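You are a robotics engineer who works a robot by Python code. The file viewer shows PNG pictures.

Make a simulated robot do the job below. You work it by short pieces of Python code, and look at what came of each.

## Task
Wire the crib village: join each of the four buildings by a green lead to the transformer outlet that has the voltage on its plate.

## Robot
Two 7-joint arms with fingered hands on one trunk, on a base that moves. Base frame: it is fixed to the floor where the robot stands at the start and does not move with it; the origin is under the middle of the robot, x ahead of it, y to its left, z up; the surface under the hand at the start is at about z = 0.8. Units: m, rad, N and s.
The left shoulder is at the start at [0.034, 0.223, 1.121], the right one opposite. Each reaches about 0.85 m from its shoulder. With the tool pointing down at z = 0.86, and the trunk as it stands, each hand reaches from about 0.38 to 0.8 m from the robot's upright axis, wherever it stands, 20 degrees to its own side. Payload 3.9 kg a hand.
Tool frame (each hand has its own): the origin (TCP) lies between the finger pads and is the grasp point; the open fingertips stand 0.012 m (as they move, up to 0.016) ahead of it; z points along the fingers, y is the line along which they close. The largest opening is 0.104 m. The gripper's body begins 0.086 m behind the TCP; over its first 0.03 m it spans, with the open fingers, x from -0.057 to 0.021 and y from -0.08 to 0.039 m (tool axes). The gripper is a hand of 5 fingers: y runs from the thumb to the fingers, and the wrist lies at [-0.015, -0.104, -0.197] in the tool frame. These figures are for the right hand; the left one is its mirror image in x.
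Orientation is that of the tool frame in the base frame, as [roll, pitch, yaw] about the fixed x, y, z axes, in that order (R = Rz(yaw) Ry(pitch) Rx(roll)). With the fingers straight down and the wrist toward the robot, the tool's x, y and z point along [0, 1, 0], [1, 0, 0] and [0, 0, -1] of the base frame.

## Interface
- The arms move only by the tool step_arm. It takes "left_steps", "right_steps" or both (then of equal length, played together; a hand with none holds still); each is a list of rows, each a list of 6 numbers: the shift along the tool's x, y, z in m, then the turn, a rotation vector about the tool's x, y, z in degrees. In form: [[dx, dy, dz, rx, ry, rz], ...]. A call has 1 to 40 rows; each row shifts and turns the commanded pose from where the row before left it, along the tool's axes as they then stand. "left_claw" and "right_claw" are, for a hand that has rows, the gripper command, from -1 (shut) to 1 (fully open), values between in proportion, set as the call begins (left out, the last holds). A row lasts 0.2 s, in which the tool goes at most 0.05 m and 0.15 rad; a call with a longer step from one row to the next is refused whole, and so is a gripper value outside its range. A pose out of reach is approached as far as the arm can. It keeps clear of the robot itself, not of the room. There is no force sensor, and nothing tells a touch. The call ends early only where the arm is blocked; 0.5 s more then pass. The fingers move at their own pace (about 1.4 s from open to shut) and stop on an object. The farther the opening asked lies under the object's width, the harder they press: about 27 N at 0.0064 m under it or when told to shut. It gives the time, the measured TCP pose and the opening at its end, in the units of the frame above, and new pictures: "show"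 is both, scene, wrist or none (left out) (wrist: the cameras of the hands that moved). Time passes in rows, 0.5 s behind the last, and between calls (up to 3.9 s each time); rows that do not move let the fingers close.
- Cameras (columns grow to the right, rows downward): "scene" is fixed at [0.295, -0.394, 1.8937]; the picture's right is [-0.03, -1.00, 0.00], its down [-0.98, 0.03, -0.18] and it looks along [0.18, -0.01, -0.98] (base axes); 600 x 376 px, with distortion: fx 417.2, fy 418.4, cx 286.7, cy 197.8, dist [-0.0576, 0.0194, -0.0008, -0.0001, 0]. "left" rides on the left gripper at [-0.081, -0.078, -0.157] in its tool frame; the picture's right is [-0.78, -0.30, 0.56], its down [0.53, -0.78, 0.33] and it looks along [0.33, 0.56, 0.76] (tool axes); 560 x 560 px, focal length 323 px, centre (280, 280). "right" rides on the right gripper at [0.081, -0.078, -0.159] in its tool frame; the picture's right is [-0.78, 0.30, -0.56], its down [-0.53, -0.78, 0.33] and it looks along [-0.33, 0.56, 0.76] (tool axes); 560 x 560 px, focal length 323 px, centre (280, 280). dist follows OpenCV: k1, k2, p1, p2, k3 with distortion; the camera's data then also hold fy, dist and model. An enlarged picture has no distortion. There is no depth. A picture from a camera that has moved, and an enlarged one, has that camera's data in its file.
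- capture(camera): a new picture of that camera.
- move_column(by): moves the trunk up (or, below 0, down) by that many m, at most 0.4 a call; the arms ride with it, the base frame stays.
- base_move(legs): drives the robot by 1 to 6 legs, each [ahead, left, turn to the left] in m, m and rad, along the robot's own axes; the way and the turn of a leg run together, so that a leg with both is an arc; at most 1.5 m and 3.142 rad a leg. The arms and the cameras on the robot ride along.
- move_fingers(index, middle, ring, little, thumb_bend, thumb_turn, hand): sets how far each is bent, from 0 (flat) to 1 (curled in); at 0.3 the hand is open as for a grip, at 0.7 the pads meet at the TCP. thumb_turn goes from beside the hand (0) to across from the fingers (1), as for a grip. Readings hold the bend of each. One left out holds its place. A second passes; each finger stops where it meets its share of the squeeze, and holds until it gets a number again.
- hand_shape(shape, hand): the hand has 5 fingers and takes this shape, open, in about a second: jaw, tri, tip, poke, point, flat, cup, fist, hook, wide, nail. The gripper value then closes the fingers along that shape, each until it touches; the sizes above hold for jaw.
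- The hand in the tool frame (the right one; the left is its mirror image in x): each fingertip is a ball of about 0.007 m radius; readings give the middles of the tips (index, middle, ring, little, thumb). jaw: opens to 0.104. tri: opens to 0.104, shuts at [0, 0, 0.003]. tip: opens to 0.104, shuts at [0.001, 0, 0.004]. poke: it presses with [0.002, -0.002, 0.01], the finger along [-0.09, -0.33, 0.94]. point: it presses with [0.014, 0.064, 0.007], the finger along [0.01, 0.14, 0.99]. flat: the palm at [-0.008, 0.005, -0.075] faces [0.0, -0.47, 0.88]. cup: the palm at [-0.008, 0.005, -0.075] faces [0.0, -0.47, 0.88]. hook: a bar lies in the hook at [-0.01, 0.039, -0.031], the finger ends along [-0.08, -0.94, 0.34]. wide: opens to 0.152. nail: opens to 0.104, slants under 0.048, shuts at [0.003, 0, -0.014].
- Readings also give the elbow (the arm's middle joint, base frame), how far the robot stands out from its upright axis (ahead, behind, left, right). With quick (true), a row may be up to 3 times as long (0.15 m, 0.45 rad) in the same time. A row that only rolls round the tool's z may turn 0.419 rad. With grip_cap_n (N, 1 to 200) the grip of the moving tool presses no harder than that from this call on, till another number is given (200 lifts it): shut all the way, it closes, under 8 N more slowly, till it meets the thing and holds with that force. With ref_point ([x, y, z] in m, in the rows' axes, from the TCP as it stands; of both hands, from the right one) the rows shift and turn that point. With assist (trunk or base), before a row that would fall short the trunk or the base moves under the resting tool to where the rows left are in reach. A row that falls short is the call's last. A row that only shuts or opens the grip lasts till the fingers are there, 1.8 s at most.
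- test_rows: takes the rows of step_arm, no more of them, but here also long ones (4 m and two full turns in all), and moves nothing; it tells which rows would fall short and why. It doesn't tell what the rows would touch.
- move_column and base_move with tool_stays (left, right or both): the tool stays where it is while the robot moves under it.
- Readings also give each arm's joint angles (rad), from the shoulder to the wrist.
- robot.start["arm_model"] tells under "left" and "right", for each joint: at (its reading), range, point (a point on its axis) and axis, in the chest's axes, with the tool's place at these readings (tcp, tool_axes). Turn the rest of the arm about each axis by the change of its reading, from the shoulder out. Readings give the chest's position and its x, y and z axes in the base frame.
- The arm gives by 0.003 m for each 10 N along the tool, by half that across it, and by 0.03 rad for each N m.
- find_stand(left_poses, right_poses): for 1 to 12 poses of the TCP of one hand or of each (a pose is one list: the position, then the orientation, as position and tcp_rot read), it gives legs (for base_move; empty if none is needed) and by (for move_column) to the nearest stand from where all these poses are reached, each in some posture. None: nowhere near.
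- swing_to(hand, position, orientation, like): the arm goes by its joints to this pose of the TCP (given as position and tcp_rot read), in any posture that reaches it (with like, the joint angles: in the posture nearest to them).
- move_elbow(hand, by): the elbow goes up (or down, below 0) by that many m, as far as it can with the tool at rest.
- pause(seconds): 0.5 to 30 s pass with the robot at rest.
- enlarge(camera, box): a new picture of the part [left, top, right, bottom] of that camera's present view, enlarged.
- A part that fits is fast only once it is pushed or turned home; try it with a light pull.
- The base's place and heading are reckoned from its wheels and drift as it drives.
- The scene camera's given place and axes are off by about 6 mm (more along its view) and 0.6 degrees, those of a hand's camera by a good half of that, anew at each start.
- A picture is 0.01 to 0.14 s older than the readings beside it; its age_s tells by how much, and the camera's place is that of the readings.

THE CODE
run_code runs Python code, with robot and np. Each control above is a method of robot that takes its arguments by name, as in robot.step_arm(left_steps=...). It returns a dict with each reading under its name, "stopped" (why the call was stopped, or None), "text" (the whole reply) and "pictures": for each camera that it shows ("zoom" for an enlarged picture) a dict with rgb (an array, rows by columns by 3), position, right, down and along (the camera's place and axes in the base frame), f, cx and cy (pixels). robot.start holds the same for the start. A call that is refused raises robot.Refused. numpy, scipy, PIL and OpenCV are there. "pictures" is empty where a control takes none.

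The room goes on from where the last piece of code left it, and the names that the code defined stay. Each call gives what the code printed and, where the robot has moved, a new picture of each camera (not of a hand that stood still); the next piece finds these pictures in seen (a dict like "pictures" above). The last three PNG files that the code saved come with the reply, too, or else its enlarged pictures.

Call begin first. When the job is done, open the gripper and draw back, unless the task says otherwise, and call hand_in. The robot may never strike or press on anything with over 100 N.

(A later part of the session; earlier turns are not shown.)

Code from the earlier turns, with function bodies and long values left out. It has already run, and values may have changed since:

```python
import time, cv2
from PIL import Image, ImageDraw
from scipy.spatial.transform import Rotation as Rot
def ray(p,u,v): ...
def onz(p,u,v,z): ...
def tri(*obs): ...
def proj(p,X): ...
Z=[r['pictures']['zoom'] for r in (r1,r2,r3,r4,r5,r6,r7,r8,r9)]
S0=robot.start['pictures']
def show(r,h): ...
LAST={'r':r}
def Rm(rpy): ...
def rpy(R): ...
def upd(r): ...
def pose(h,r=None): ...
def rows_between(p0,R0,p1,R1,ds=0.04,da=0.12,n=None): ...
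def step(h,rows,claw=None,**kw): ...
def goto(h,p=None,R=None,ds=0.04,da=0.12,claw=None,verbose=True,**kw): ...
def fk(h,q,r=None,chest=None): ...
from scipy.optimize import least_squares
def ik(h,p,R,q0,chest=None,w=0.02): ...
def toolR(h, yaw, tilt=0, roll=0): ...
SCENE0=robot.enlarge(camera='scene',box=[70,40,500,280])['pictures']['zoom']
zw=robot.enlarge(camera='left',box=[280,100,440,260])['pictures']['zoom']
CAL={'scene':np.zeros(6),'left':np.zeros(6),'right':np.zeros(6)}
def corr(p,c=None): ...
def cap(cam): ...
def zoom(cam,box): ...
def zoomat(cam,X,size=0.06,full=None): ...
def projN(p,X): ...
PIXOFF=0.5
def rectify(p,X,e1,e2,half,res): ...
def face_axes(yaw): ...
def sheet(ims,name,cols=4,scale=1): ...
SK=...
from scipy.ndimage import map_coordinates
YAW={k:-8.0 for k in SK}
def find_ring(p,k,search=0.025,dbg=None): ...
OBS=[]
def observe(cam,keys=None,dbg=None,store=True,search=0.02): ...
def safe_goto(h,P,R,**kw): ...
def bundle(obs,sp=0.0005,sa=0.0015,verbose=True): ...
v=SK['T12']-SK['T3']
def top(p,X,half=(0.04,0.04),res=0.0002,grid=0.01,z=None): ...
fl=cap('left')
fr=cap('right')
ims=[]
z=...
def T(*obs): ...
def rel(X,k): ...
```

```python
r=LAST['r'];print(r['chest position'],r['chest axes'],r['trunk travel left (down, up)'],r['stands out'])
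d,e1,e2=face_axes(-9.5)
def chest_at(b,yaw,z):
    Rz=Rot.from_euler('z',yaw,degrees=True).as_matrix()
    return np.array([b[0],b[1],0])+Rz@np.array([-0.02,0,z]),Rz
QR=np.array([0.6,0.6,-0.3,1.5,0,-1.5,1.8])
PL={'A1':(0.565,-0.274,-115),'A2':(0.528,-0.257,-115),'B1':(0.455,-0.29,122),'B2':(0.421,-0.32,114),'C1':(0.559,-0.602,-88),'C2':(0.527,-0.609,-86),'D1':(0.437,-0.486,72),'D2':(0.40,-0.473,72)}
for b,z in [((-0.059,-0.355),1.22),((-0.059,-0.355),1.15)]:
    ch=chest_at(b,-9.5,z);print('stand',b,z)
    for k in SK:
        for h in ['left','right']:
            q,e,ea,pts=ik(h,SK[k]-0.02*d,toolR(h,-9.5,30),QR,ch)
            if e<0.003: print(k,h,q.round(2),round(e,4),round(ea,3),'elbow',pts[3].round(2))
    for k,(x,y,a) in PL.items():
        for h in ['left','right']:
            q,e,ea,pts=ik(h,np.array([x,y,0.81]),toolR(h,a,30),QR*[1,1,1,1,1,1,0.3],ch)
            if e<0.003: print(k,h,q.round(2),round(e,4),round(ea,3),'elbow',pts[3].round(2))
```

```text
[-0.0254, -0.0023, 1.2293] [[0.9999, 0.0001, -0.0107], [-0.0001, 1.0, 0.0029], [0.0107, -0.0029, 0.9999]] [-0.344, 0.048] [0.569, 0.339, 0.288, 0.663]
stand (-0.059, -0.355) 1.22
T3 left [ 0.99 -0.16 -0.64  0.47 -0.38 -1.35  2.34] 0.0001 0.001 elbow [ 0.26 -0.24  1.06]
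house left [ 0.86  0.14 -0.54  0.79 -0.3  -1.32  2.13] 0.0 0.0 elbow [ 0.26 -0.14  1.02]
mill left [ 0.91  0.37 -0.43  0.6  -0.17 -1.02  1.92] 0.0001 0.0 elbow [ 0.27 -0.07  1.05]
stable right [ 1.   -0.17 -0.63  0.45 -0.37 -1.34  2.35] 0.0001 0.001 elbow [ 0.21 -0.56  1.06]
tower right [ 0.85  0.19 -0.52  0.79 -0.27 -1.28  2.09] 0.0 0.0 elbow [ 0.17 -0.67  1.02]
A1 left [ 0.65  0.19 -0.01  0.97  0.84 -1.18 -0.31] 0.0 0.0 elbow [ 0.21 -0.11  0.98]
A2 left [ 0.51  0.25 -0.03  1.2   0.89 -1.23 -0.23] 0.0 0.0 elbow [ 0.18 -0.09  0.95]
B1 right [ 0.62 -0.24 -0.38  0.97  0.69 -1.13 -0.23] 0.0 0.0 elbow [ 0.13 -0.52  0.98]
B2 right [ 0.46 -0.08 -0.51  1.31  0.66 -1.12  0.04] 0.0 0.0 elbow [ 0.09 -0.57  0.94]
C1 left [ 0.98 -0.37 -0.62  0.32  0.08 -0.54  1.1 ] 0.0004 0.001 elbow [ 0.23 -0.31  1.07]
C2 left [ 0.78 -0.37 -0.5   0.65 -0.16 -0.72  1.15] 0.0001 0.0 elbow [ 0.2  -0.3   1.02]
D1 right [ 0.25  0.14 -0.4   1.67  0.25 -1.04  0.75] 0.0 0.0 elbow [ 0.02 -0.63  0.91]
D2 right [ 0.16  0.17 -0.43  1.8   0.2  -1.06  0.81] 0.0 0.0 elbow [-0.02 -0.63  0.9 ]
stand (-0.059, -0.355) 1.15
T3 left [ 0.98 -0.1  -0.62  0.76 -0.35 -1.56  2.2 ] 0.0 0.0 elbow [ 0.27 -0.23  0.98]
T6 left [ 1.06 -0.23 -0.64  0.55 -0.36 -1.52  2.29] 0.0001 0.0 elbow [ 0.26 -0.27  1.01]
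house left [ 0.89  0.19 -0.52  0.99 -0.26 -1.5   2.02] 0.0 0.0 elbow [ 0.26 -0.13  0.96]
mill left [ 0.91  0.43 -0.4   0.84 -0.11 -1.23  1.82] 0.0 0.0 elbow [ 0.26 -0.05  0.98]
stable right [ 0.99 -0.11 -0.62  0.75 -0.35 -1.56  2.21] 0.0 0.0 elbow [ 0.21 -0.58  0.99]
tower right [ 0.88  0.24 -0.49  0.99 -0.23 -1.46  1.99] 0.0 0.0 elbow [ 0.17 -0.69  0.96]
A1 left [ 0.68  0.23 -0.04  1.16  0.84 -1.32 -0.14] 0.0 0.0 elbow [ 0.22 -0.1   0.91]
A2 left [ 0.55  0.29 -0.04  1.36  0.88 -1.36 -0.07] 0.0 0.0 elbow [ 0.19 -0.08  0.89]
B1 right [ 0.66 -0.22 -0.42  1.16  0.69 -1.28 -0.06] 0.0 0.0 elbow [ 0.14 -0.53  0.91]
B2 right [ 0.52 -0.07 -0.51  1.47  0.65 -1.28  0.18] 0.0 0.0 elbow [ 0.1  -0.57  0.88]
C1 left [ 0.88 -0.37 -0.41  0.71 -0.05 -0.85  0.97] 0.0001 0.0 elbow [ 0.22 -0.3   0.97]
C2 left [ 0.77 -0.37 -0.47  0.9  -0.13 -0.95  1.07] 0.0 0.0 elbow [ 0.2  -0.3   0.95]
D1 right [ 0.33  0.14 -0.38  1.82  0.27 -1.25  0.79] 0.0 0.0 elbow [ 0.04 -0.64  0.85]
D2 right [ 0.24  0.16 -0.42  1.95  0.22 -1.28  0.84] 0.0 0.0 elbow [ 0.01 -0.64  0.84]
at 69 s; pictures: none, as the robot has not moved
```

```python
SK0={k:v.copy() for k,v in SK.items()}
for k in SK0: SK0[k][2]=0.8297
REG=np.zeros(3)   # true frame -> frame of the readings: x, y, yaw about C0
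C0=np.array([0.65,-0.4,0])
def regT(X,g=None):
    g=REG if g is None else g
    return Rot.from_euler('z',g[2]).as_matrix()@(np.array(X)-C0)+C0+[g[0],g[1],0]
def corr(p,c=None):
    c=CAL[p['cam']] if c is None else c
    A=np.c_[p['right'],p['down'],p['along']]
    U,_,Vt=np.linalg.svd(A);A=U@Vt
    B=A@Rot.from_rotvec(c[3:]).as_matrix()
    q=dict(p);q['position']=np.array(p['position'])+A@c[:3]
    if p['cam']=='scene':
        q['position']=regT(q['position']);B=Rot.from_euler('z',REG[2]).as_matrix()@B
    q['right'],q['down'],q['along']=B.T
    return q
def register(obs,sp=0.0005,sa=0.0012):
    global REG
    views=sorted({o['view'] for o in obs});g0=REG.copy()
    def f(x):
        res=[]
        for o in obs:
            i=views.index(o['view']);c=corr(o['p'],CAL[o['p']['cam']]+x[3+6*i:9+6*i]);X=regT(SK0[o['k']],x[:3])
            res+=list((projN(c,X)-o['uv'])/c['f']*np.linalg.norm(X-c['position'])/0.00012)
        return np.r_[res,x[3:]/np.tile([sp]*3+[sa]*3,len(views)),(x[:3]-g0)/[0.02,0.02,0.02]]
    s=least_squares(f,np.r_[g0,np.zeros(6*len(views))],x_scale=0.001)
    REG=s.x[:3].copy();sd=np.sqrt(np.diag(np.linalg.inv(s.jac.T@s.jac)))[:3]
    for k in SK: SK[k]=regT(SK0[k]);YAW[k]=-9.5+np.degrees(REG[2])
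    print('REG mm/mrad',(REG*1000).round(2),'sd',(sd*1000).round(2),'cost',round(2*s.cost,1),'dof',len(s.fun)-len(s.x))
goto('left',[0.45,-0.02,1.0],toolR('left',-70,25,-20))
goto('right',[0.38,-0.40,1.0],toolR('right',70,25,20))
r=upd(robot.base_move(legs=[[0,0,np.radians(-9.5)],[0,-0.42,0],[0.035,0,0]]));print(r['text'])
ob=observe('left',store=False)+observe('right',store=False);register(ob)
```

```text
left at [ 0.4504 -0.02    1.0003] err mm [0.4 0.  0.3] deg [ 0.13 -0.07 -0.18] q [1.264, 0.445, -1.292, 1.888, 0.96, -1.484, 1.911]
right at [ 0.3778 -0.3978  1.0009] err mm [-2.2  2.2  0.9] deg [-0.03 -0.12 -0.14] q [-0.009, 1.11, 0.3, 1.95, 1.318, -1.503, 0.813]
t: 77.0
left_position: [0.4085, -0.5207, 1.0015]
left_tcp_rot: [-2.76, 0.404, 1.908]
left_grip_width: 0.1037
left_shape: jaw
left_bend: [0.3, 0.3, 0.3, 0.3, 0.3, 0.97]
left_fingertips: [[-0.0067, 0.0577, 0.0031], [0.0112, 0.0588, 0.0042], [0.0283, 0.0599, 0.0002], [0.0432, 0.0568, -0.019], [0.0, -0.0587, 0.0023]]
left_joint angles: [1.265, 0.445, -1.292, 1.887, 0.963, -1.484, 1.909]
left_elbow: [0.3238, -0.1372, 1.1393]
right_position: [0.2771, -0.8815, 1.0026]
right_tcp_rot: [-2.762, -0.408, 0.897]
right_grip_width: 0.0302
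right_shape: tip
right_bend: [0.57, 0.93, 0.95, 0.96, 0.59, 1.0]
right_fingertips: [[-0.0004, 0.0233, 0.004], [-0.0083, -0.0031, -0.0487], [-0.0248, -0.0063, -0.0558], [-0.0362, -0.0077, -0.062], [-0.0004, -0.0244, 0.0023]]
right_joint angles: [-0.005, 1.112, 0.297, 1.95, 1.319, -1.503, 0.815]
right_elbow: [-0.0871, -0.9439, 1.089]
trunk travel left (down, up): [-0.343, 0.049]
robot x, y, heading: [-0.031, -0.4283, -0.167]
stands out: [0.522, 0.34, 0.412, 0.592]
chest position: [-0.0587, -0.4263, 1.2283]
chest axes: [[0.9865, -0.1635, -0.0103], [0.1635, 0.9865, 0.0016], [0.0099, -0.0033, 0.9999]]
left 19 [('T3', np.float64(10.92)), ('T6', np.float64(10.89)), ('T9', np.float64(10.89)), ('T12', np.float64(10.9)), ('house', np.float64(10.94)), ('stable', np.float64(10.91)), ('tower', np.float64(10.89))]
right 20 [('stable', np.float64(10.86)), ('tower', np.float64(10.85))]
REG mm/mrad [ 5.08 -2.92  2.41] sd [0.52 0.47 0.96] cost 32.9 dof 18
at 77 s; pictures: scene, right, left, 192_zoom.png, 194_zoom.png, 195_zoom.png
```

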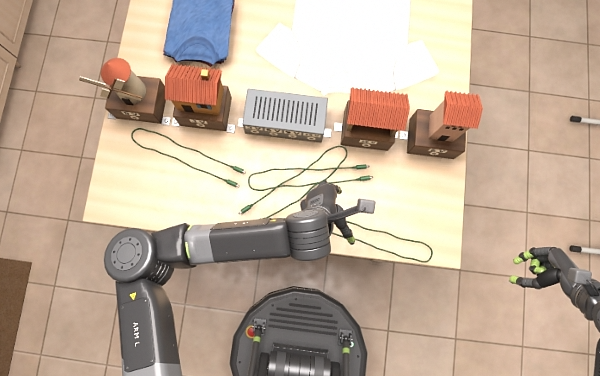

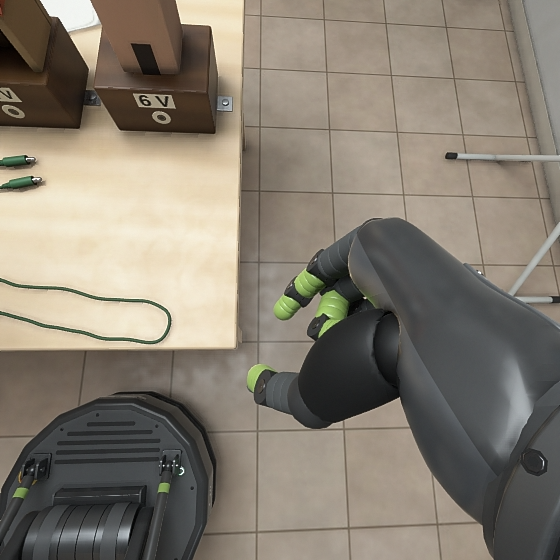

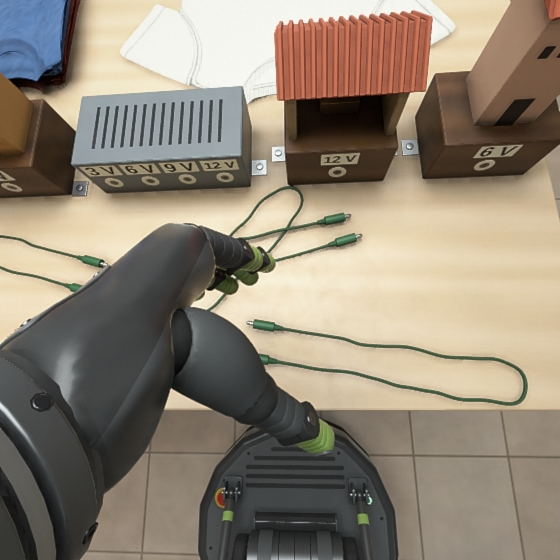

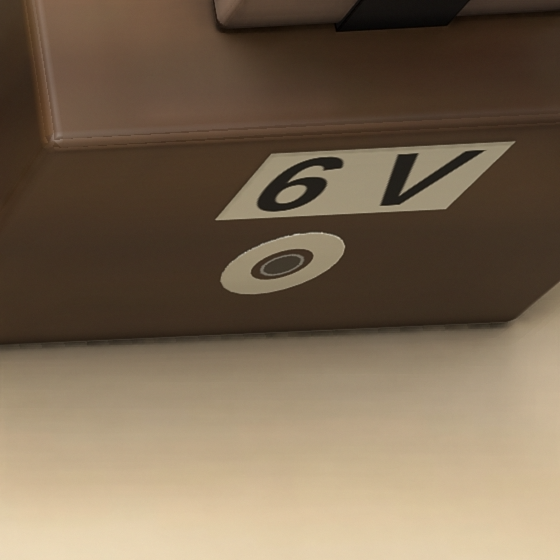

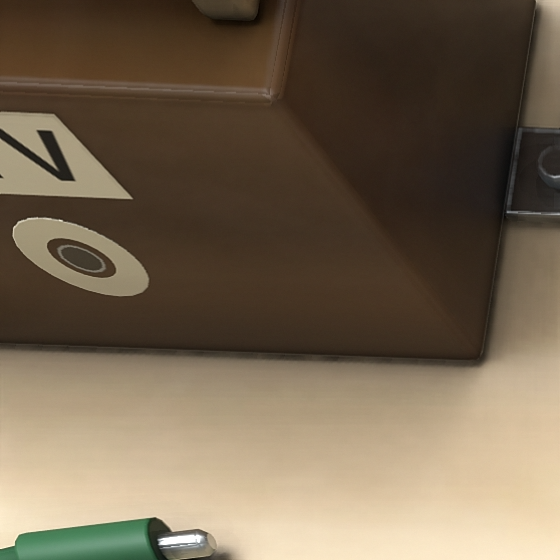

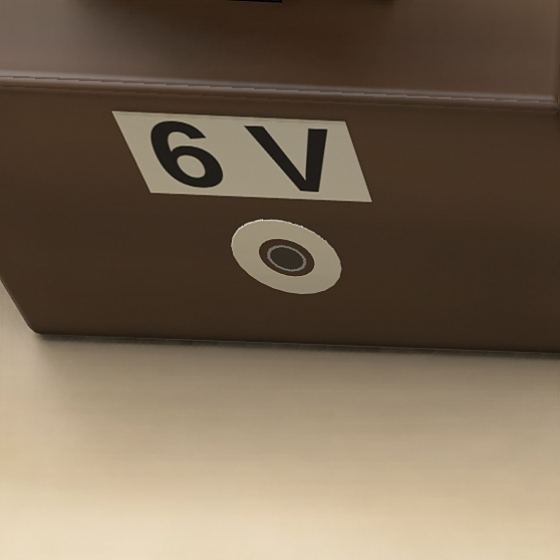

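```python
PR,PLN,PINL,PINR=0.006,0.026,0.009,0.0025
def greenness(rgb):
    a=cv2.GaussianBlur(rgb.astype(np.float32),(0,0),1.0)+4
    R,G,B=a[...,0],a[...,1],a[...,2];s=R+G+B
    g=np.clip(((G-R)/s-0.03)/0.10,0,1)*np.clip(((B-R)/s+0.07)/0.05,0,1)
    pad=np.clip(((G-B)/s-0.12)/0.05,0,1)*np.clip(((R-B)/s-0.05)/0.04,0,1)*np.clip(((G-R)/s)/0.03,0,1)
    return g,pad
def basis(a):
    u=np.cross(a,[0,0,1.]) if abs(a[2])<0.9 else np.cross(a,[1.,0,0]);u/=np.linalg.norm(u);return u,np.cross(a,u)
def sil(c,F,a,R=None,L=None,n=24):
    # silhouette points of the body (F: middle of its front face, a: pin direction) and outward 3D normals
    R=R or PR;L=L or PLN
    w=c['position']-F;wa=w@a;wp=w-wa*a;D=np.linalg.norm(wp);u=wp/D;v=np.cross(a,u);al=np.arccos(R/D)
    P=[];N=[]
    for s in (1,-1):
        nn=np.cos(al)*u+s*np.sin(al)*v
        for t in np.linspace(0.001,L-0.002,n): P.append(F-a*t+R*nn);N.append(nn)
    for ph in np.r_[np.linspace(-75,-35,6),np.linspace(35,75,6)]:
        nn=np.cos(np.radians(ph))*u*(-1 if wa>0 else 1)+np.sin(np.radians(ph))*v;P.append(F+R*nn);N.append(a)
    for ph in np.r_[np.linspace(-65,-45,3),np.linspace(45,65,3)]:
        nn=np.cos(np.radians(ph))*u*(1 if wa+L>0 else -1)+np.sin(np.radians(ph))*v;P.append(F-a*L+(R-0.0003)*nn);N.append(-a)
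    return np.array(P),np.array(N)
def fit_plug(pics,F,a,free='table',dims=False,rng=(0.004,0.002,0.001,0.0006),prior=None,verbose=True):
    F=np.array(F,float);a=np.array(a,float);a/=np.linalg.norm(a);R,L=PR,PLN
    cs=[corr(p) for p in pics];gs=[greenness(p['rgb']) for p in pics]
    for rg in rng:
        meas=[]
        for c,(g,pad) in zip(cs,gs):
            P,N=sil(c,F,a,R,L);uv=projN(c,P);nn=projN(c,P+N*1e-4)-uv;nn/=np.linalg.norm(nn,axis=1)[:,None]
            sc=c['f']/((F-c['position'])@c['along']);ts=np.arange(-rg*sc-3,rg*sc+3,0.5)
            Q=uv[:,None,:]+ts[None,:,None]*nn[:,None,:]-PIXOFF
            G=map_coordinates(g,[Q[...,1],Q[...,0]],order=1,mode='nearest');Pd=map_coordinates(pad,[Q[...,1],Q[...,0]],order=1,mode='nearest')
            k=6;dg=G[:,:-2*k]-G[:,2*k:];idx=[];tt=[]
            for i in range(len(P)):
                j=np.argmax(dg[i]-0.15*np.abs(ts[k:-k])/(rg*sc))
                if dg[i,j]<0.5 or Pd[i,j+k:j+2*k+6].max()>0.5: continue
                seg=G[i,j:j+2*k+1];hi,lo=seg[0],seg[-1]
                tt.append(ts[j]+0.5*np.trapezoid(np.clip((seg-lo)/(hi-lo),0,1)));idx.append(i)
            idx=np.array(idx,int);meas.append((idx,uv[idx]+np.array(tt)[:,None]*nn[idx] if len(idx) else np.zeros((0,2)),nn[idx],sc))
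        u,v=basis(a)
        def unpack(x):
            if free=='table': F1=F+[x[0],x[1],0];a1=a+x[3]*u
            else: F1=F+x[:3];a1=a+x[3]*u+x[4]*v
            return F1,a1/np.linalg.norm(a1),R+(x[5] if dims else 0),L+(x[6] if dims else 0)
        def f(x):
            F1,a1,R1,L1=unpack(x);res=[]
            for c,(idx,q,nn,sc) in zip(cs,meas):
                if len(idx): res+=list(((projN(c,sil(c,F1,a1,R1,L1)[0][idx])-q)*nn).sum(1)/sc/0.00012)
            res+=list(x/np.array([.01,.01,.01,.3,.3,.003,.005]))
            if prior: res+=list(prior(F1,a1))
            return np.array(res)
        s=least_squares(f,np.zeros(7),loss='cauchy' if rg<0.003 else 'soft_l1',f_scale=1.5,x_scale=[.001]*3+[.03]*2+[.001]*2)
        F,a,R,L=unpack(s.x)
    if verbose: print('plug F',F,'heading %.1f pitch %.1f'%(np.degrees(np.arctan2(a[1],a[0])),np.degrees(np.arcsin(a[2]))),'n',[len(m[0]) for m in meas],'med res %.2f'%np.median(np.abs(s.fun)),(R,L) if dims else '')
    return F,a
def draw_plug(p,F,a,sock=None):
    c=corr(p);im=p['rgb'].copy();u,v=basis(a);th=np.linspace(0,2*np.pi,40)
    def circ(X,r,col,u=u,v=v):
        q=projN(c,X+r*(np.cos(th)[:,None]*u+np.sin(th)[:,None]*v))-PIXOFF;cv2.polylines(im,[(q*16).astype(np.int32)],True,col,1,cv2.LINE_AA,4)
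    circ(F,PR,(255,0,0));circ(F-a*PLN,PR,(255,0,0));circ(F+a*PINL,PINR*0.6,(0,0,255));circ(F+a*(PINL-0.0015),PINR,(0,0,255))
    P,_=sil(c,F,a);q=projN(c,P)-PIXOFF
    for i,j in [(0,23),(24,47)]: cv2.line(im,tuple((q[i]*16).astype(int)),tuple((q[j]*16).astype(int)),(255,0,0),1,cv2.LINE_AA,4)
    if sock is not None:
        d,e1,e2=face_axes(YAW[sock]);circ(SK[sock],0.0109,(255,0,255),e1,e2);circ(SK[sock],0.0035,(255,0,255),e1,e2)
    return im
def hd(deg): return np.array([np.cos(np.radians(deg)),np.sin(np.radians(deg)),0])
upd(robot.hand_shape(shape='tip',hand='left'));step('left',[[0]*6]*2,claw=-0.5)
Fg=regT([0.5585,-0.2855,0.806]);ag=hd(-115)
ok=safe_goto('left',Fg-ag*0.016+[0,0,0.06],toolR('left',-115,30))
zl=zoomat('left',Fg-ag*0.01,0.07);zs=zoomat('scene',Fg,0.07)
F,a=fit_plug([zl],Fg,ag,dims=True)
sheet([draw_plug(zl,F,a),draw_plug(zs,F,a)],'a.png',2)
```

```text
left at [ 0.5695 -0.2749  0.8655] err mm [-0.6 -0.8 -0.5] deg [-0.21  0.01  0.19] q [0.939, 0.815, -1.108, 1.157, 1.81, -0.754, -0.134]
plug F [ 0.5615 -0.2891  0.806 ] heading -113.9 pitch 0.0 n [17] med res 0.22 (np.float64(0.005105947830256293), np.float64(0.025847592785901197))
at 83 s; pictures: scene, left, a.png
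```

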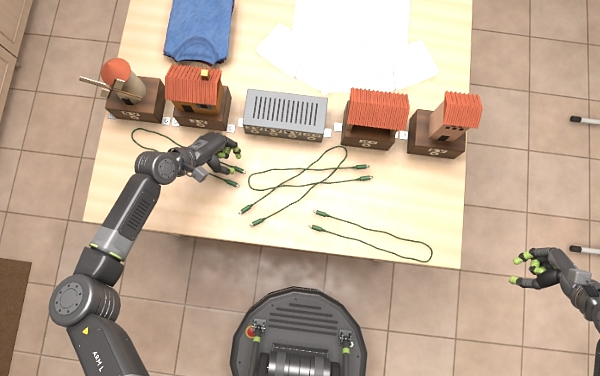

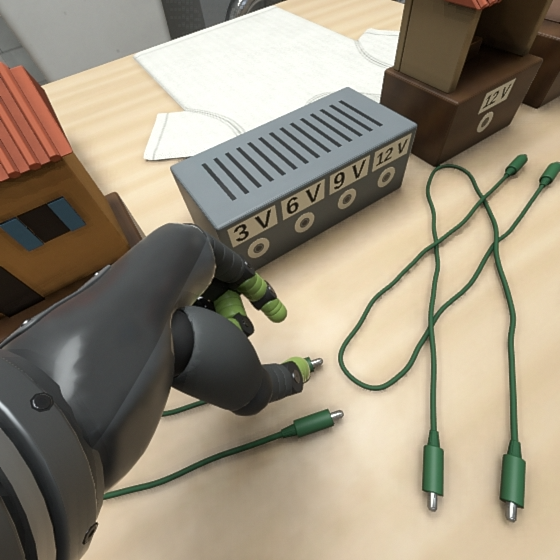

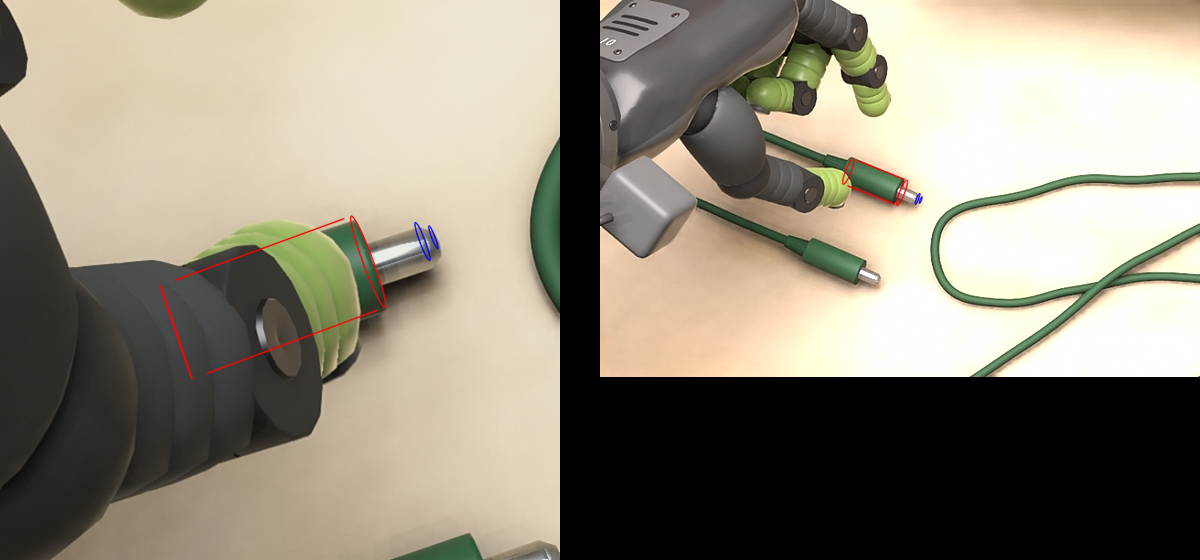

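```python
pics=[];R0=toolR('left',-115,30);side=np.cross([0,0,1.],ag)
for P,R in [(Fg-ag*0.04-side*0.015+[0,0,0.06],R0),(Fg-ag*0.03-side*0.06+[0,0,0.06],R0),(Fg-ag*0.05-side*0.0+[0,0,0.07],toolR('left',-115,30,35))]:
    if safe_goto('left',P,R): pics.append(zoomat('left',Fg-ag*0.012,0.07))
F,a=fit_plug(pics,Fg,ag,free='all',dims=True)
sheet([draw_plug(p,F,a) for p in pics]+[np.dstack([greenness(p['rgb'])[0]*255,greenness(p['rgb'])[1]*255,p['rgb'][...,0]*0]).astype(np.uint8) for p in pics],'a.png',3)
```

```text
left at [ 0.5687 -0.2442  0.8649] err mm [ 2.1  1.8 -1.1] deg [-0.05 -0.06 -0.27] q [0.939, 0.86, -1.11, 1.136, 1.888, -0.78, -0.223]
left at [ 0.5204 -0.2363  0.8656] err mm [-1.2 -0.2 -0.4] deg [ 0.12 -0.09  0.28] q [0.855, 1.011, -1.121, 1.389, 1.843, -0.684, -0.103]
left at [ 0.5832 -0.2453  0.8764] err mm [-1.2 -2.   0.4] deg [ 0.04  0.13 -0.32] q [0.482, 0.75, -0.515, 1.161, 2.295, -0.628, -1.122]
plug F [ 0.5618 -0.2893  0.8062] heading -115.7 pitch 0.0 n [40, 29, 64] med res 0.45 (np.float64(0.004278956378848771), np.float64(0.02587517152487524))
at 86 s; pictures: scene, left, a.png
```

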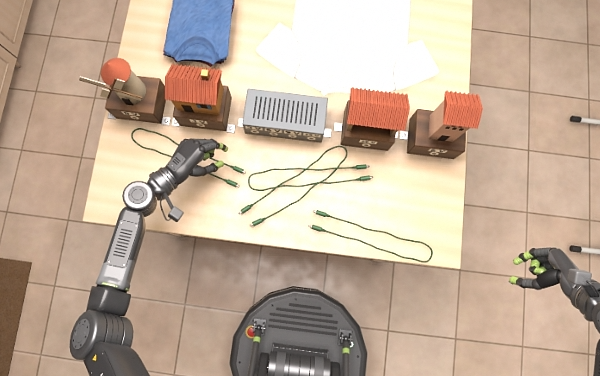

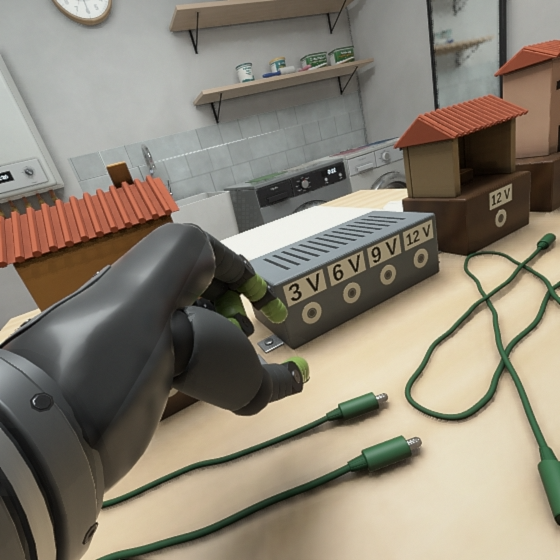

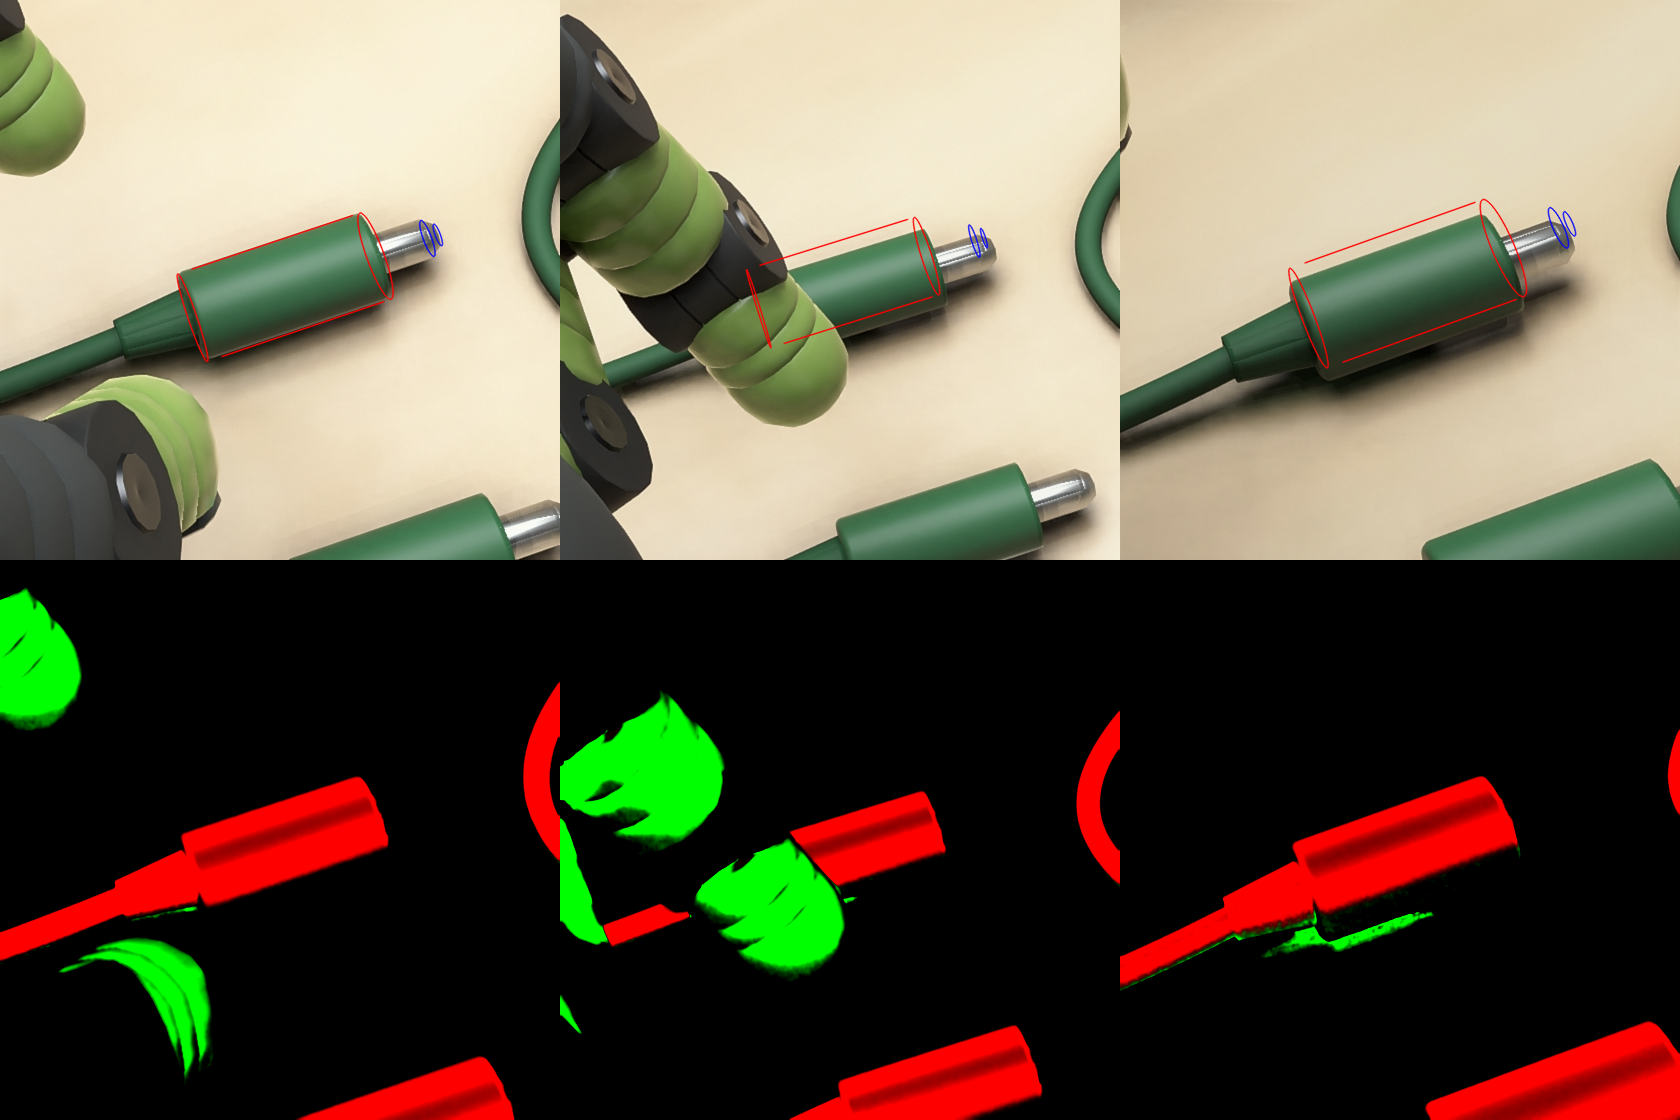

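```python
for p,(x,y0,y1) in zip([pics[0],pics[2]],[(290,226,345),(290,225,365)]):
    a_=cv2.GaussianBlur(p['rgb'].astype(np.float32),(0,0),1)
    print([(y,tuple(a_[y,x].astype(int).tolist())) for y in list(range(y0,y0+24,4))+list(range(y1-40,y1,3))])
a_=pics[1]['rgb'];print([a_[y,x].tolist() for x,y in [(230,380),(230,420),(150,330),(100,250),(50,200),(30,180),(160,230)]])
def greenness(rgb):
    a=cv2.GaussianBlur(rgb.astype(np.float32),(0,0),1.0)+3
    R,G,B=a[...,0],a[...,1],a[...,2];s=R+G+B
    pad=np.clip(((G-B)/s-0.15)/0.03,0,1)*np.clip(((R-B)/s-0.07)/0.03,0,1)*np.clip(((G-R)/s)/0.02,0,1)
    g=np.clip(((G-R)/s-0.0)/0.04,0,1)*np.clip(((G-B)/s-0.02)/0.04,0,1)*(1-pad)
    return g,pad
for p in pics: fit_plug([p],Fg*[1,1,0]+[0,0,0.8055],ag,dims=True)
F,a=fit_plug(pics,Fg,ag,free='all',dims=True)
sheet([draw_plug(p,F,a) for p in pics]+[np.dstack([greenness(p['rgb'])[0]*255,greenness(p['rgb'])[1]*255,p['rgb'][...,0]*0]).astype(np.uint8) for p in pics],'a.png',3)
```

```text
[(226, (238, 223, 196)), (230, (234, 219, 191)), (234, (212, 204, 174)), (238, (95, 127, 87)), (242, (78, 126, 84)), (246, (74, 128, 85)), (305, (52, 91, 61)), (308, (49, 85, 57)), (311, (46, 77, 51)), (314, (45, 70, 47)), (317, (44, 63, 42)), (320, (46, 58, 39)), (323, (50, 56, 39)), (326, (56, 58, 41)), (329, (75, 72, 54)), (332, (52, 47, 34)), (335, (30, 27, 18)), (338, (44, 39, 29)), (341, (63, 56, 42)), (344, (84, 75, 59))]
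[(225, (227, 215, 186)), (229, (226, 212, 184)), (233, (225, 211, 183)), (237, (216, 208, 178)), (241, (90, 125, 87)), (245, (73, 121, 81)), (325, (38, 47, 31)), (328, (41, 47, 31)), (331, (43, 48, 32)), (334, (43, 47, 31)), (337, (43, 46, 31)), (340, (42, 45, 30)), (343, (43, 45, 30)), (346, (43, 44, 29)), (349, (50, 47, 33)), (352, (25, 24, 15)), (355, (5, 6, 2)), (358, (7, 9, 3)), (361, (13, 16, 8)), (364, (23, 25, 15))]
[[113, 138, 71], [104, 105, 60], [82, 103, 51], [77, 94, 48], [74, 89, 46], [24, 22, 16], [89, 99, 57]]
plug F [ 0.5626 -0.2895  0.8055] heading -115.7 pitch 0.0 n [65] med res 0.21 (np.float64(0.005575344809457827), np.float64(0.02547393988448014))
plug F [ 0.5603 -0.2893  0.8055] heading -115.7 pitch 0.0 n [47] med res 0.20 (np.float64(0.005502639733705343), np.float64(0.027011631566303065))
plug F [ 0.5602 -0.2869  0.8055] heading -115.6 pitch 0.0 n [45] med res 0.06 (np.float64(0.0066966129808601615), np.float64(0.02511034561214258))
plug F [ 0.5634 -0.2901  0.8027] heading -116.0 pitch 0.7 n [65, 2, 52] med res 0.54 (np.float64(0.005682142820361443), np.float64(0.025509303259293046))
at 86 s; pictures: a.png
```

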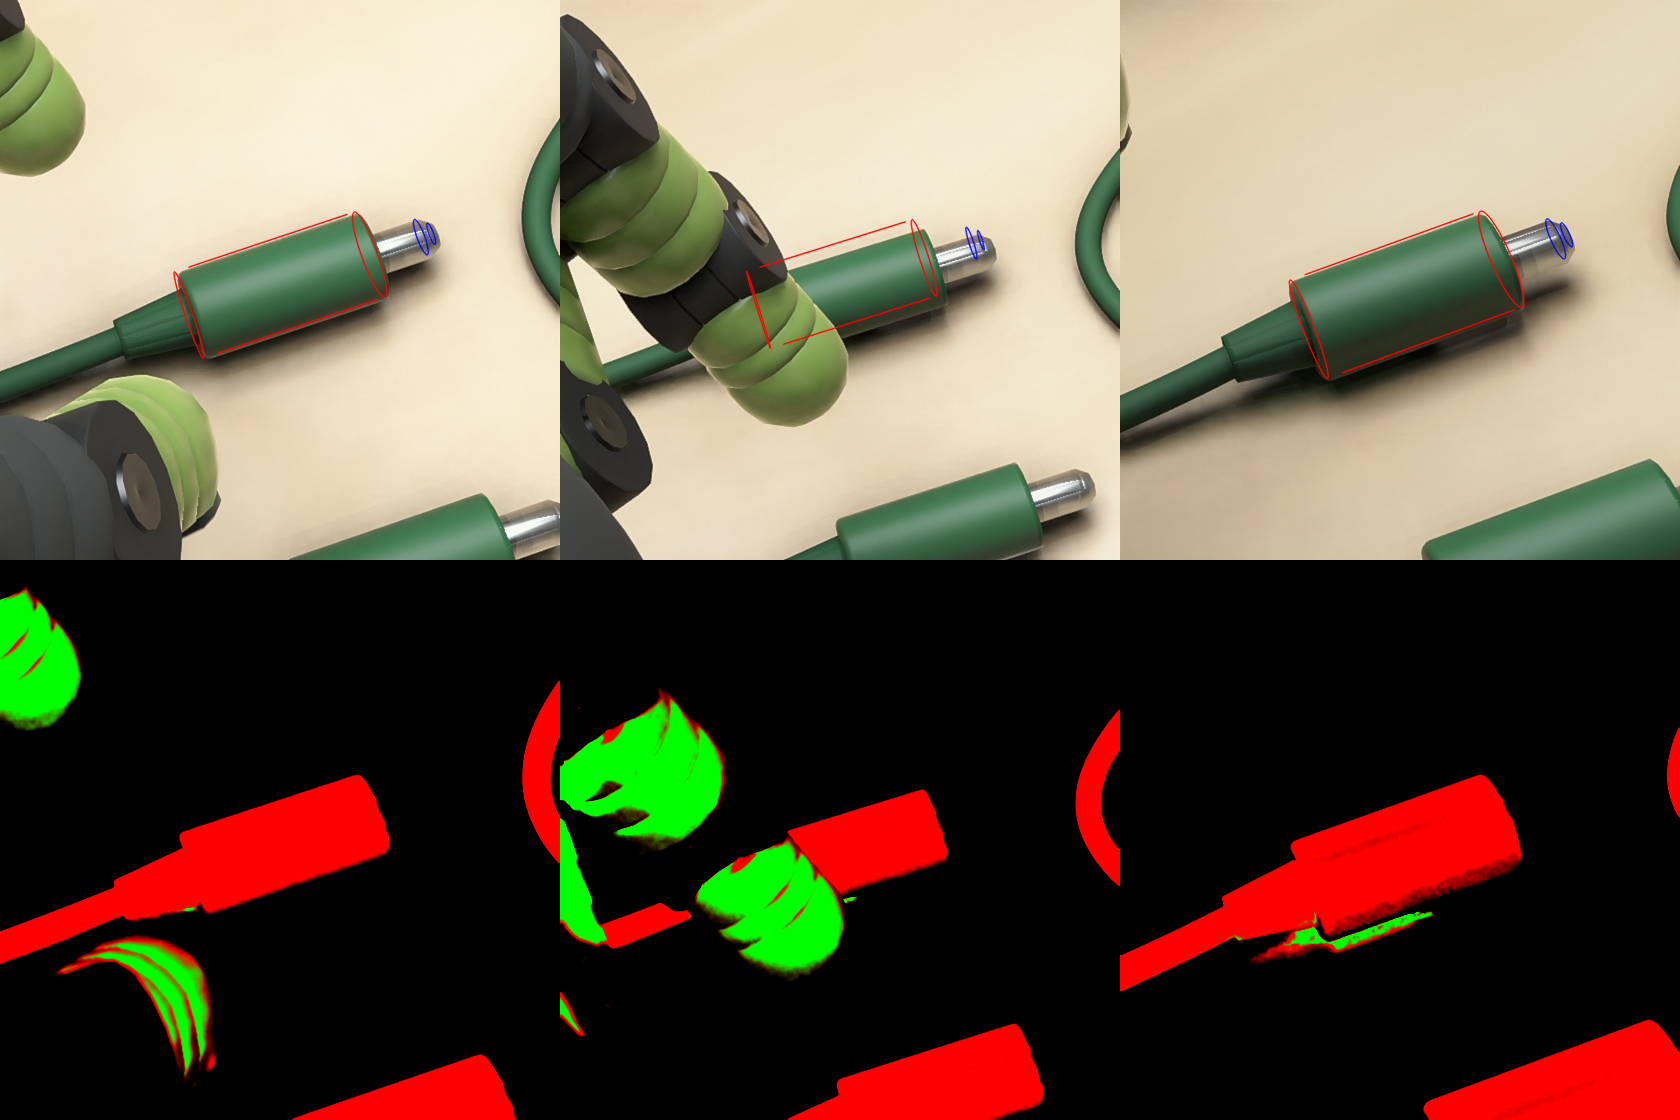

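```python
_corr0=corr
def corr(p,c=None):
    if c is None: c=CAL[p['cam']]+p.get('fix',0)
    return _corr0(p,c)
def viewfix(obs,sp=0.0007,sa=0.0015):
    if not obs: return np.zeros(6)
    def f(x):
        res=[]
        for o in obs:
            c=corr(o['p'],CAL[o['p']['cam']]+x);X=SK[o['k']]
            res+=list((projN(c,X)-o['uv'])/c['f']*np.linalg.norm(X-c['position'])/0.0001)
        return np.r_[res,x/([sp]*3+[sa]*3)]
    s=least_squares(f,np.zeros(6),x_scale=0.001,loss='soft_l1',f_scale=2)
    return s.x
import io,contextlib
def quiet(fn,*a,**k):
    with contextlib.redirect_stdout(io.StringIO()): return fn(*a,**k)
def truepose(h,fix,f):
    # tool pose corrected by the view's fix
    p,R=pose(h);c0=corr(f,CAL[h]);c1=corr(f,CAL[h]+fix)
    A0=np.c_[c0['right'],c0['down'],c0['along']];A1=np.c_[c1['right'],c1['down'],c1['along']];D=A1@A0.T
    return c1['position']+D@(p-c0['position']),D@R
def look(h,keys=None):
    ob=quiet(observe,h,keys,store=False,search=0.008);fix=viewfix(ob);f=cap(h);f['fix']=fix
    return f,ob
def zoomf(f,X,size=0.07):
    z=zoomat(f['cam'],X,size,f)
    if z is not None: z['fix']=f.get('fix',0)
    return z
goto('left',Fg-ag*0.04-side*0.015+[0,0,0.06],R0)
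pics=[]
for dp in [None,None,[0.002,0,0],[0.002,0,0],[0,0.002,0],[0,0,0.002],[-0.001,0,0],[0,-0.02,0],[-0.02,0,0]]:
    p,R=pose('left')
    if dp is None: upd(robot.pause(seconds=0.5))
    else: step('left',[list(R.T@np.array(dp))+[0,0,0]])
    f,ob=look('left');pt,Rt=truepose('left',f['fix'],f);z=zoomf(f,Fg-ag*0.012);pics.append(z)
    print(dp,'read',(pose('left')[0]*1000).round(1),'true',(pt*1000).round(1),len(ob),(f['fix']*1000).round(1),end=' ')
    fit_plug([z],Fg*[1,1,0]+[0,0,0.8055],ag)
```

```text
left at [ 0.5679 -0.2471  0.8658] err mm [ 1.3 -1.1 -0.2] deg [-0.31  0.34 -0.07] q [0.944, 0.862, -1.121, 1.138, 1.895, -0.777, -0.215]
None read [ 567.8 -247.2  866.2] true [ 569.1 -245.5  866.5] 5 [-2.1  0.2 -0.2  0.7 -0.6 -1.6] plug F [ 0.5635 -0.2883  0.8055] heading -115.5 pitch 0.0 n [62] med res 0.82 
None read [ 567.7 -247.1  866.1] true [ 569.  -245.4  866.4] 5 [-2.1  0.2 -0.2  0.7 -0.6 -1.7] plug F [ 0.5635 -0.2883  0.8055] heading -115.4 pitch 0.0 n [62] med res 1.10 
[0.002, 0, 0] read [ 569.1 -245.6  865.3] true [ 570.1 -244.8  865.3] 5 [-1.2  0.1  0.2  0.7 -0.1 -0.8] plug F [ 0.5633 -0.2882  0.8055] heading -115.4 pitch 0.0 n [62] med res 1.04 
[0.002, 0, 0] read [ 572.9 -246.6  866.1] true [ 574.2 -245.6  866.4] 5 [-1.6 -0.2 -0.   0.9 -0.6 -0.7] plug F [ 0.5634 -0.2882  0.8055] heading -115.5 pitch 0.0 n [61] med res 0.77 
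[0, 0.002, 0] read [ 572.3 -243.3  866.4] true [ 573.3 -242.3  867.3] 5 [-1.6 -0.  -0.7  2.   0.2 -2.5] plug F [ 0.5635 -0.2882  0.8055] heading -115.5 pitch 0.0 n [62] med res 1.05 
[0, 0, 0.002] read [ 573.1 -244.8  868.4] true [ 574.6 -242.7  868.7] 5 [-2.6  0.4 -0.2  0.7 -0.1 -0.9] plug F [ 0.5634 -0.2883  0.8055] heading -115.5 pitch 0.0 n [62] med res 0.79 
[-0.001, 0, 0] read [ 571.1 -244.   867.2] true [ 572.7 -242.1  868. ] 5 [-2.6 -0.  -0.5  1.1 -0.1 -0.1] plug F [ 0.5634 -0.2883  0.8055] heading -115.5 pitch 0.0 n [62] med res 0.98 
[0, -0.02, 0] read [ 571.  -265.   867.3] true [ 572.9 -263.9  868.1] 5 [-2.1 -0.5 -0.2  2.  -0.5 -1.4] plug F [ 0.5627 -0.2876  0.8055] heading -115.7 pitch 0.0 n [37] med res 0.38 
[-0.02, 0, 0] read [ 550.9 -263.5  867.2] true [ 552.4 -261.4  867.8] 5 [-2.4  0.2 -0.5  0.5 -1.2 -1.2] plug F [ 0.5636 -0.2881  0.8055] heading -115.7 pitch 0.0 n [60] med res 0.98
at 93 s; pictures: scene, left, 306_zoom.png, 307_zoom.png, 309_zoom.png
```

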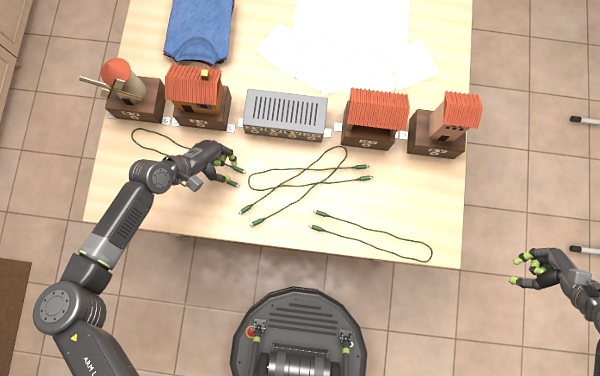

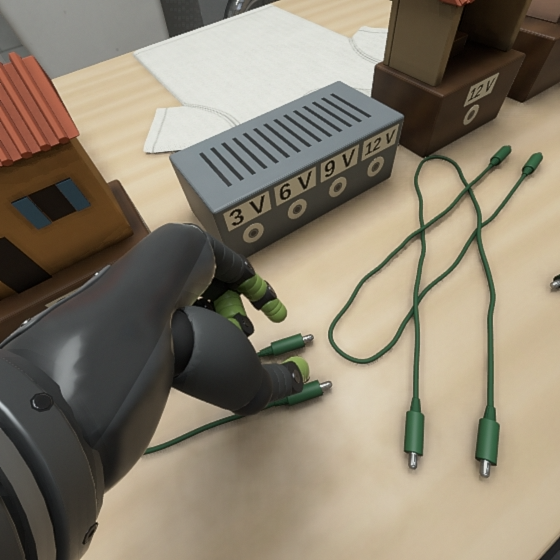

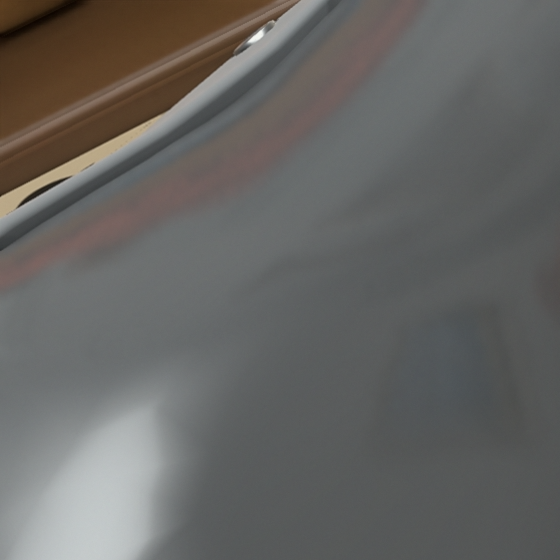

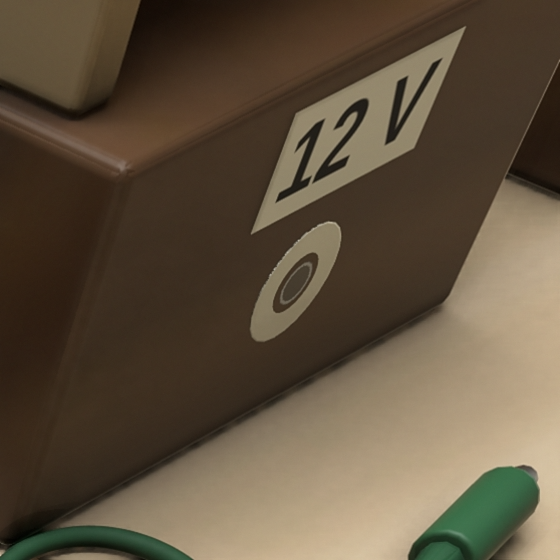

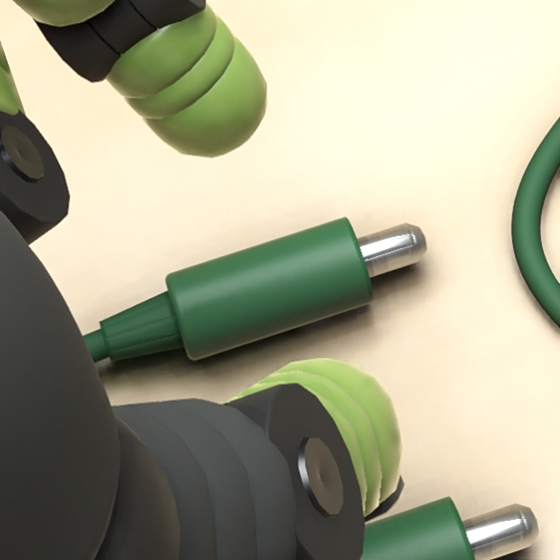

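```python
def draw_tips(im,p,h,r=None,idx=(0,4)):
    r=r or LAST['r'];P,R=pose(h,r);c=corr(p,CAL[p['cam']])
    for i in idx:
        X=P+R@np.array(r[h+'_fingertips'][i]);w=X-c['position'];w/=np.linalg.norm(w);u,v=basis(w);th=np.linspace(0,2*np.pi,40)
        q=projN(c,X+0.007*(np.cos(th)[:,None]*u+np.sin(th)[:,None]*v))-PIXOFF;cv2.polylines(im,[(q*16).astype(np.int32)],True,(0,0,255),1,cv2.LINE_AA,4)
    return im
pv=[pics[0],pics[-1]];ims=[]
for P,R in [(Fg-ag*0.05+[0,0,0.07],toolR('left',-115,30,25)),(Fg-ag*0.07+[-0.03,0,0.07],toolR('left',-100,30,-25))]:
    goto('left',P,R);f,ob=look('left');print(len(ob),(f['fix']*1000).round(1));pv.append(zoomf(f,Fg-ag*0.012))
    z=zoomat('left',pose('left')[0],0.08);ims.append(draw_tips(z['rgb'].copy(),z,'left'))
F,a=fit_plug(pv,[0.5635,-0.2883,0.8055],hd(-115.5),free='all',dims=True,rng=(0.002,0.001,0.0006,0.0006))
sheet([draw_plug(p,F,a) for p in pv]+ims,'a.png',3)
print(LAST['r']['left_fingertips'],LAST['r']['left_grip_width'])
```

```text
left at [ 0.5851 -0.2423  0.8762] err mm [0.7 1.  0.2] deg [0.09 0.08 0.28] q [0.628, 0.85, -0.756, 1.192, 2.197, -0.569, -0.82]
5 [-2.3 -0.  -0.1  0.5 -1.1 -0.4]
left at [ 0.5616 -0.2267  0.8765] err mm [-1.3 -1.5  0.5] deg [-0.15 -0.08 -0.06] q [1.154, 0.803, -1.316, 1.012, 1.765, -1.054, 0.309]
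4 [-1.1 -0.2 -0.6  1.1  0.1 -2.5]
plug F [ 0.563  -0.2877  0.8061] heading -115.5 pitch -0.2 n [65, 63, 62, 65] med res 0.34 (np.float64(0.005606421387788487), np.float64(0.025375441304174018))
[[0.0, 0.0207, 0.0038], [0.0087, -0.0029, -0.0469], [0.0254, -0.0067, -0.0555], [0.0364, -0.0086, -0.0613], [-0.0004, -0.0209, 0.0029]] 0.025
at 96 s; pictures: scene, left, a.png
```

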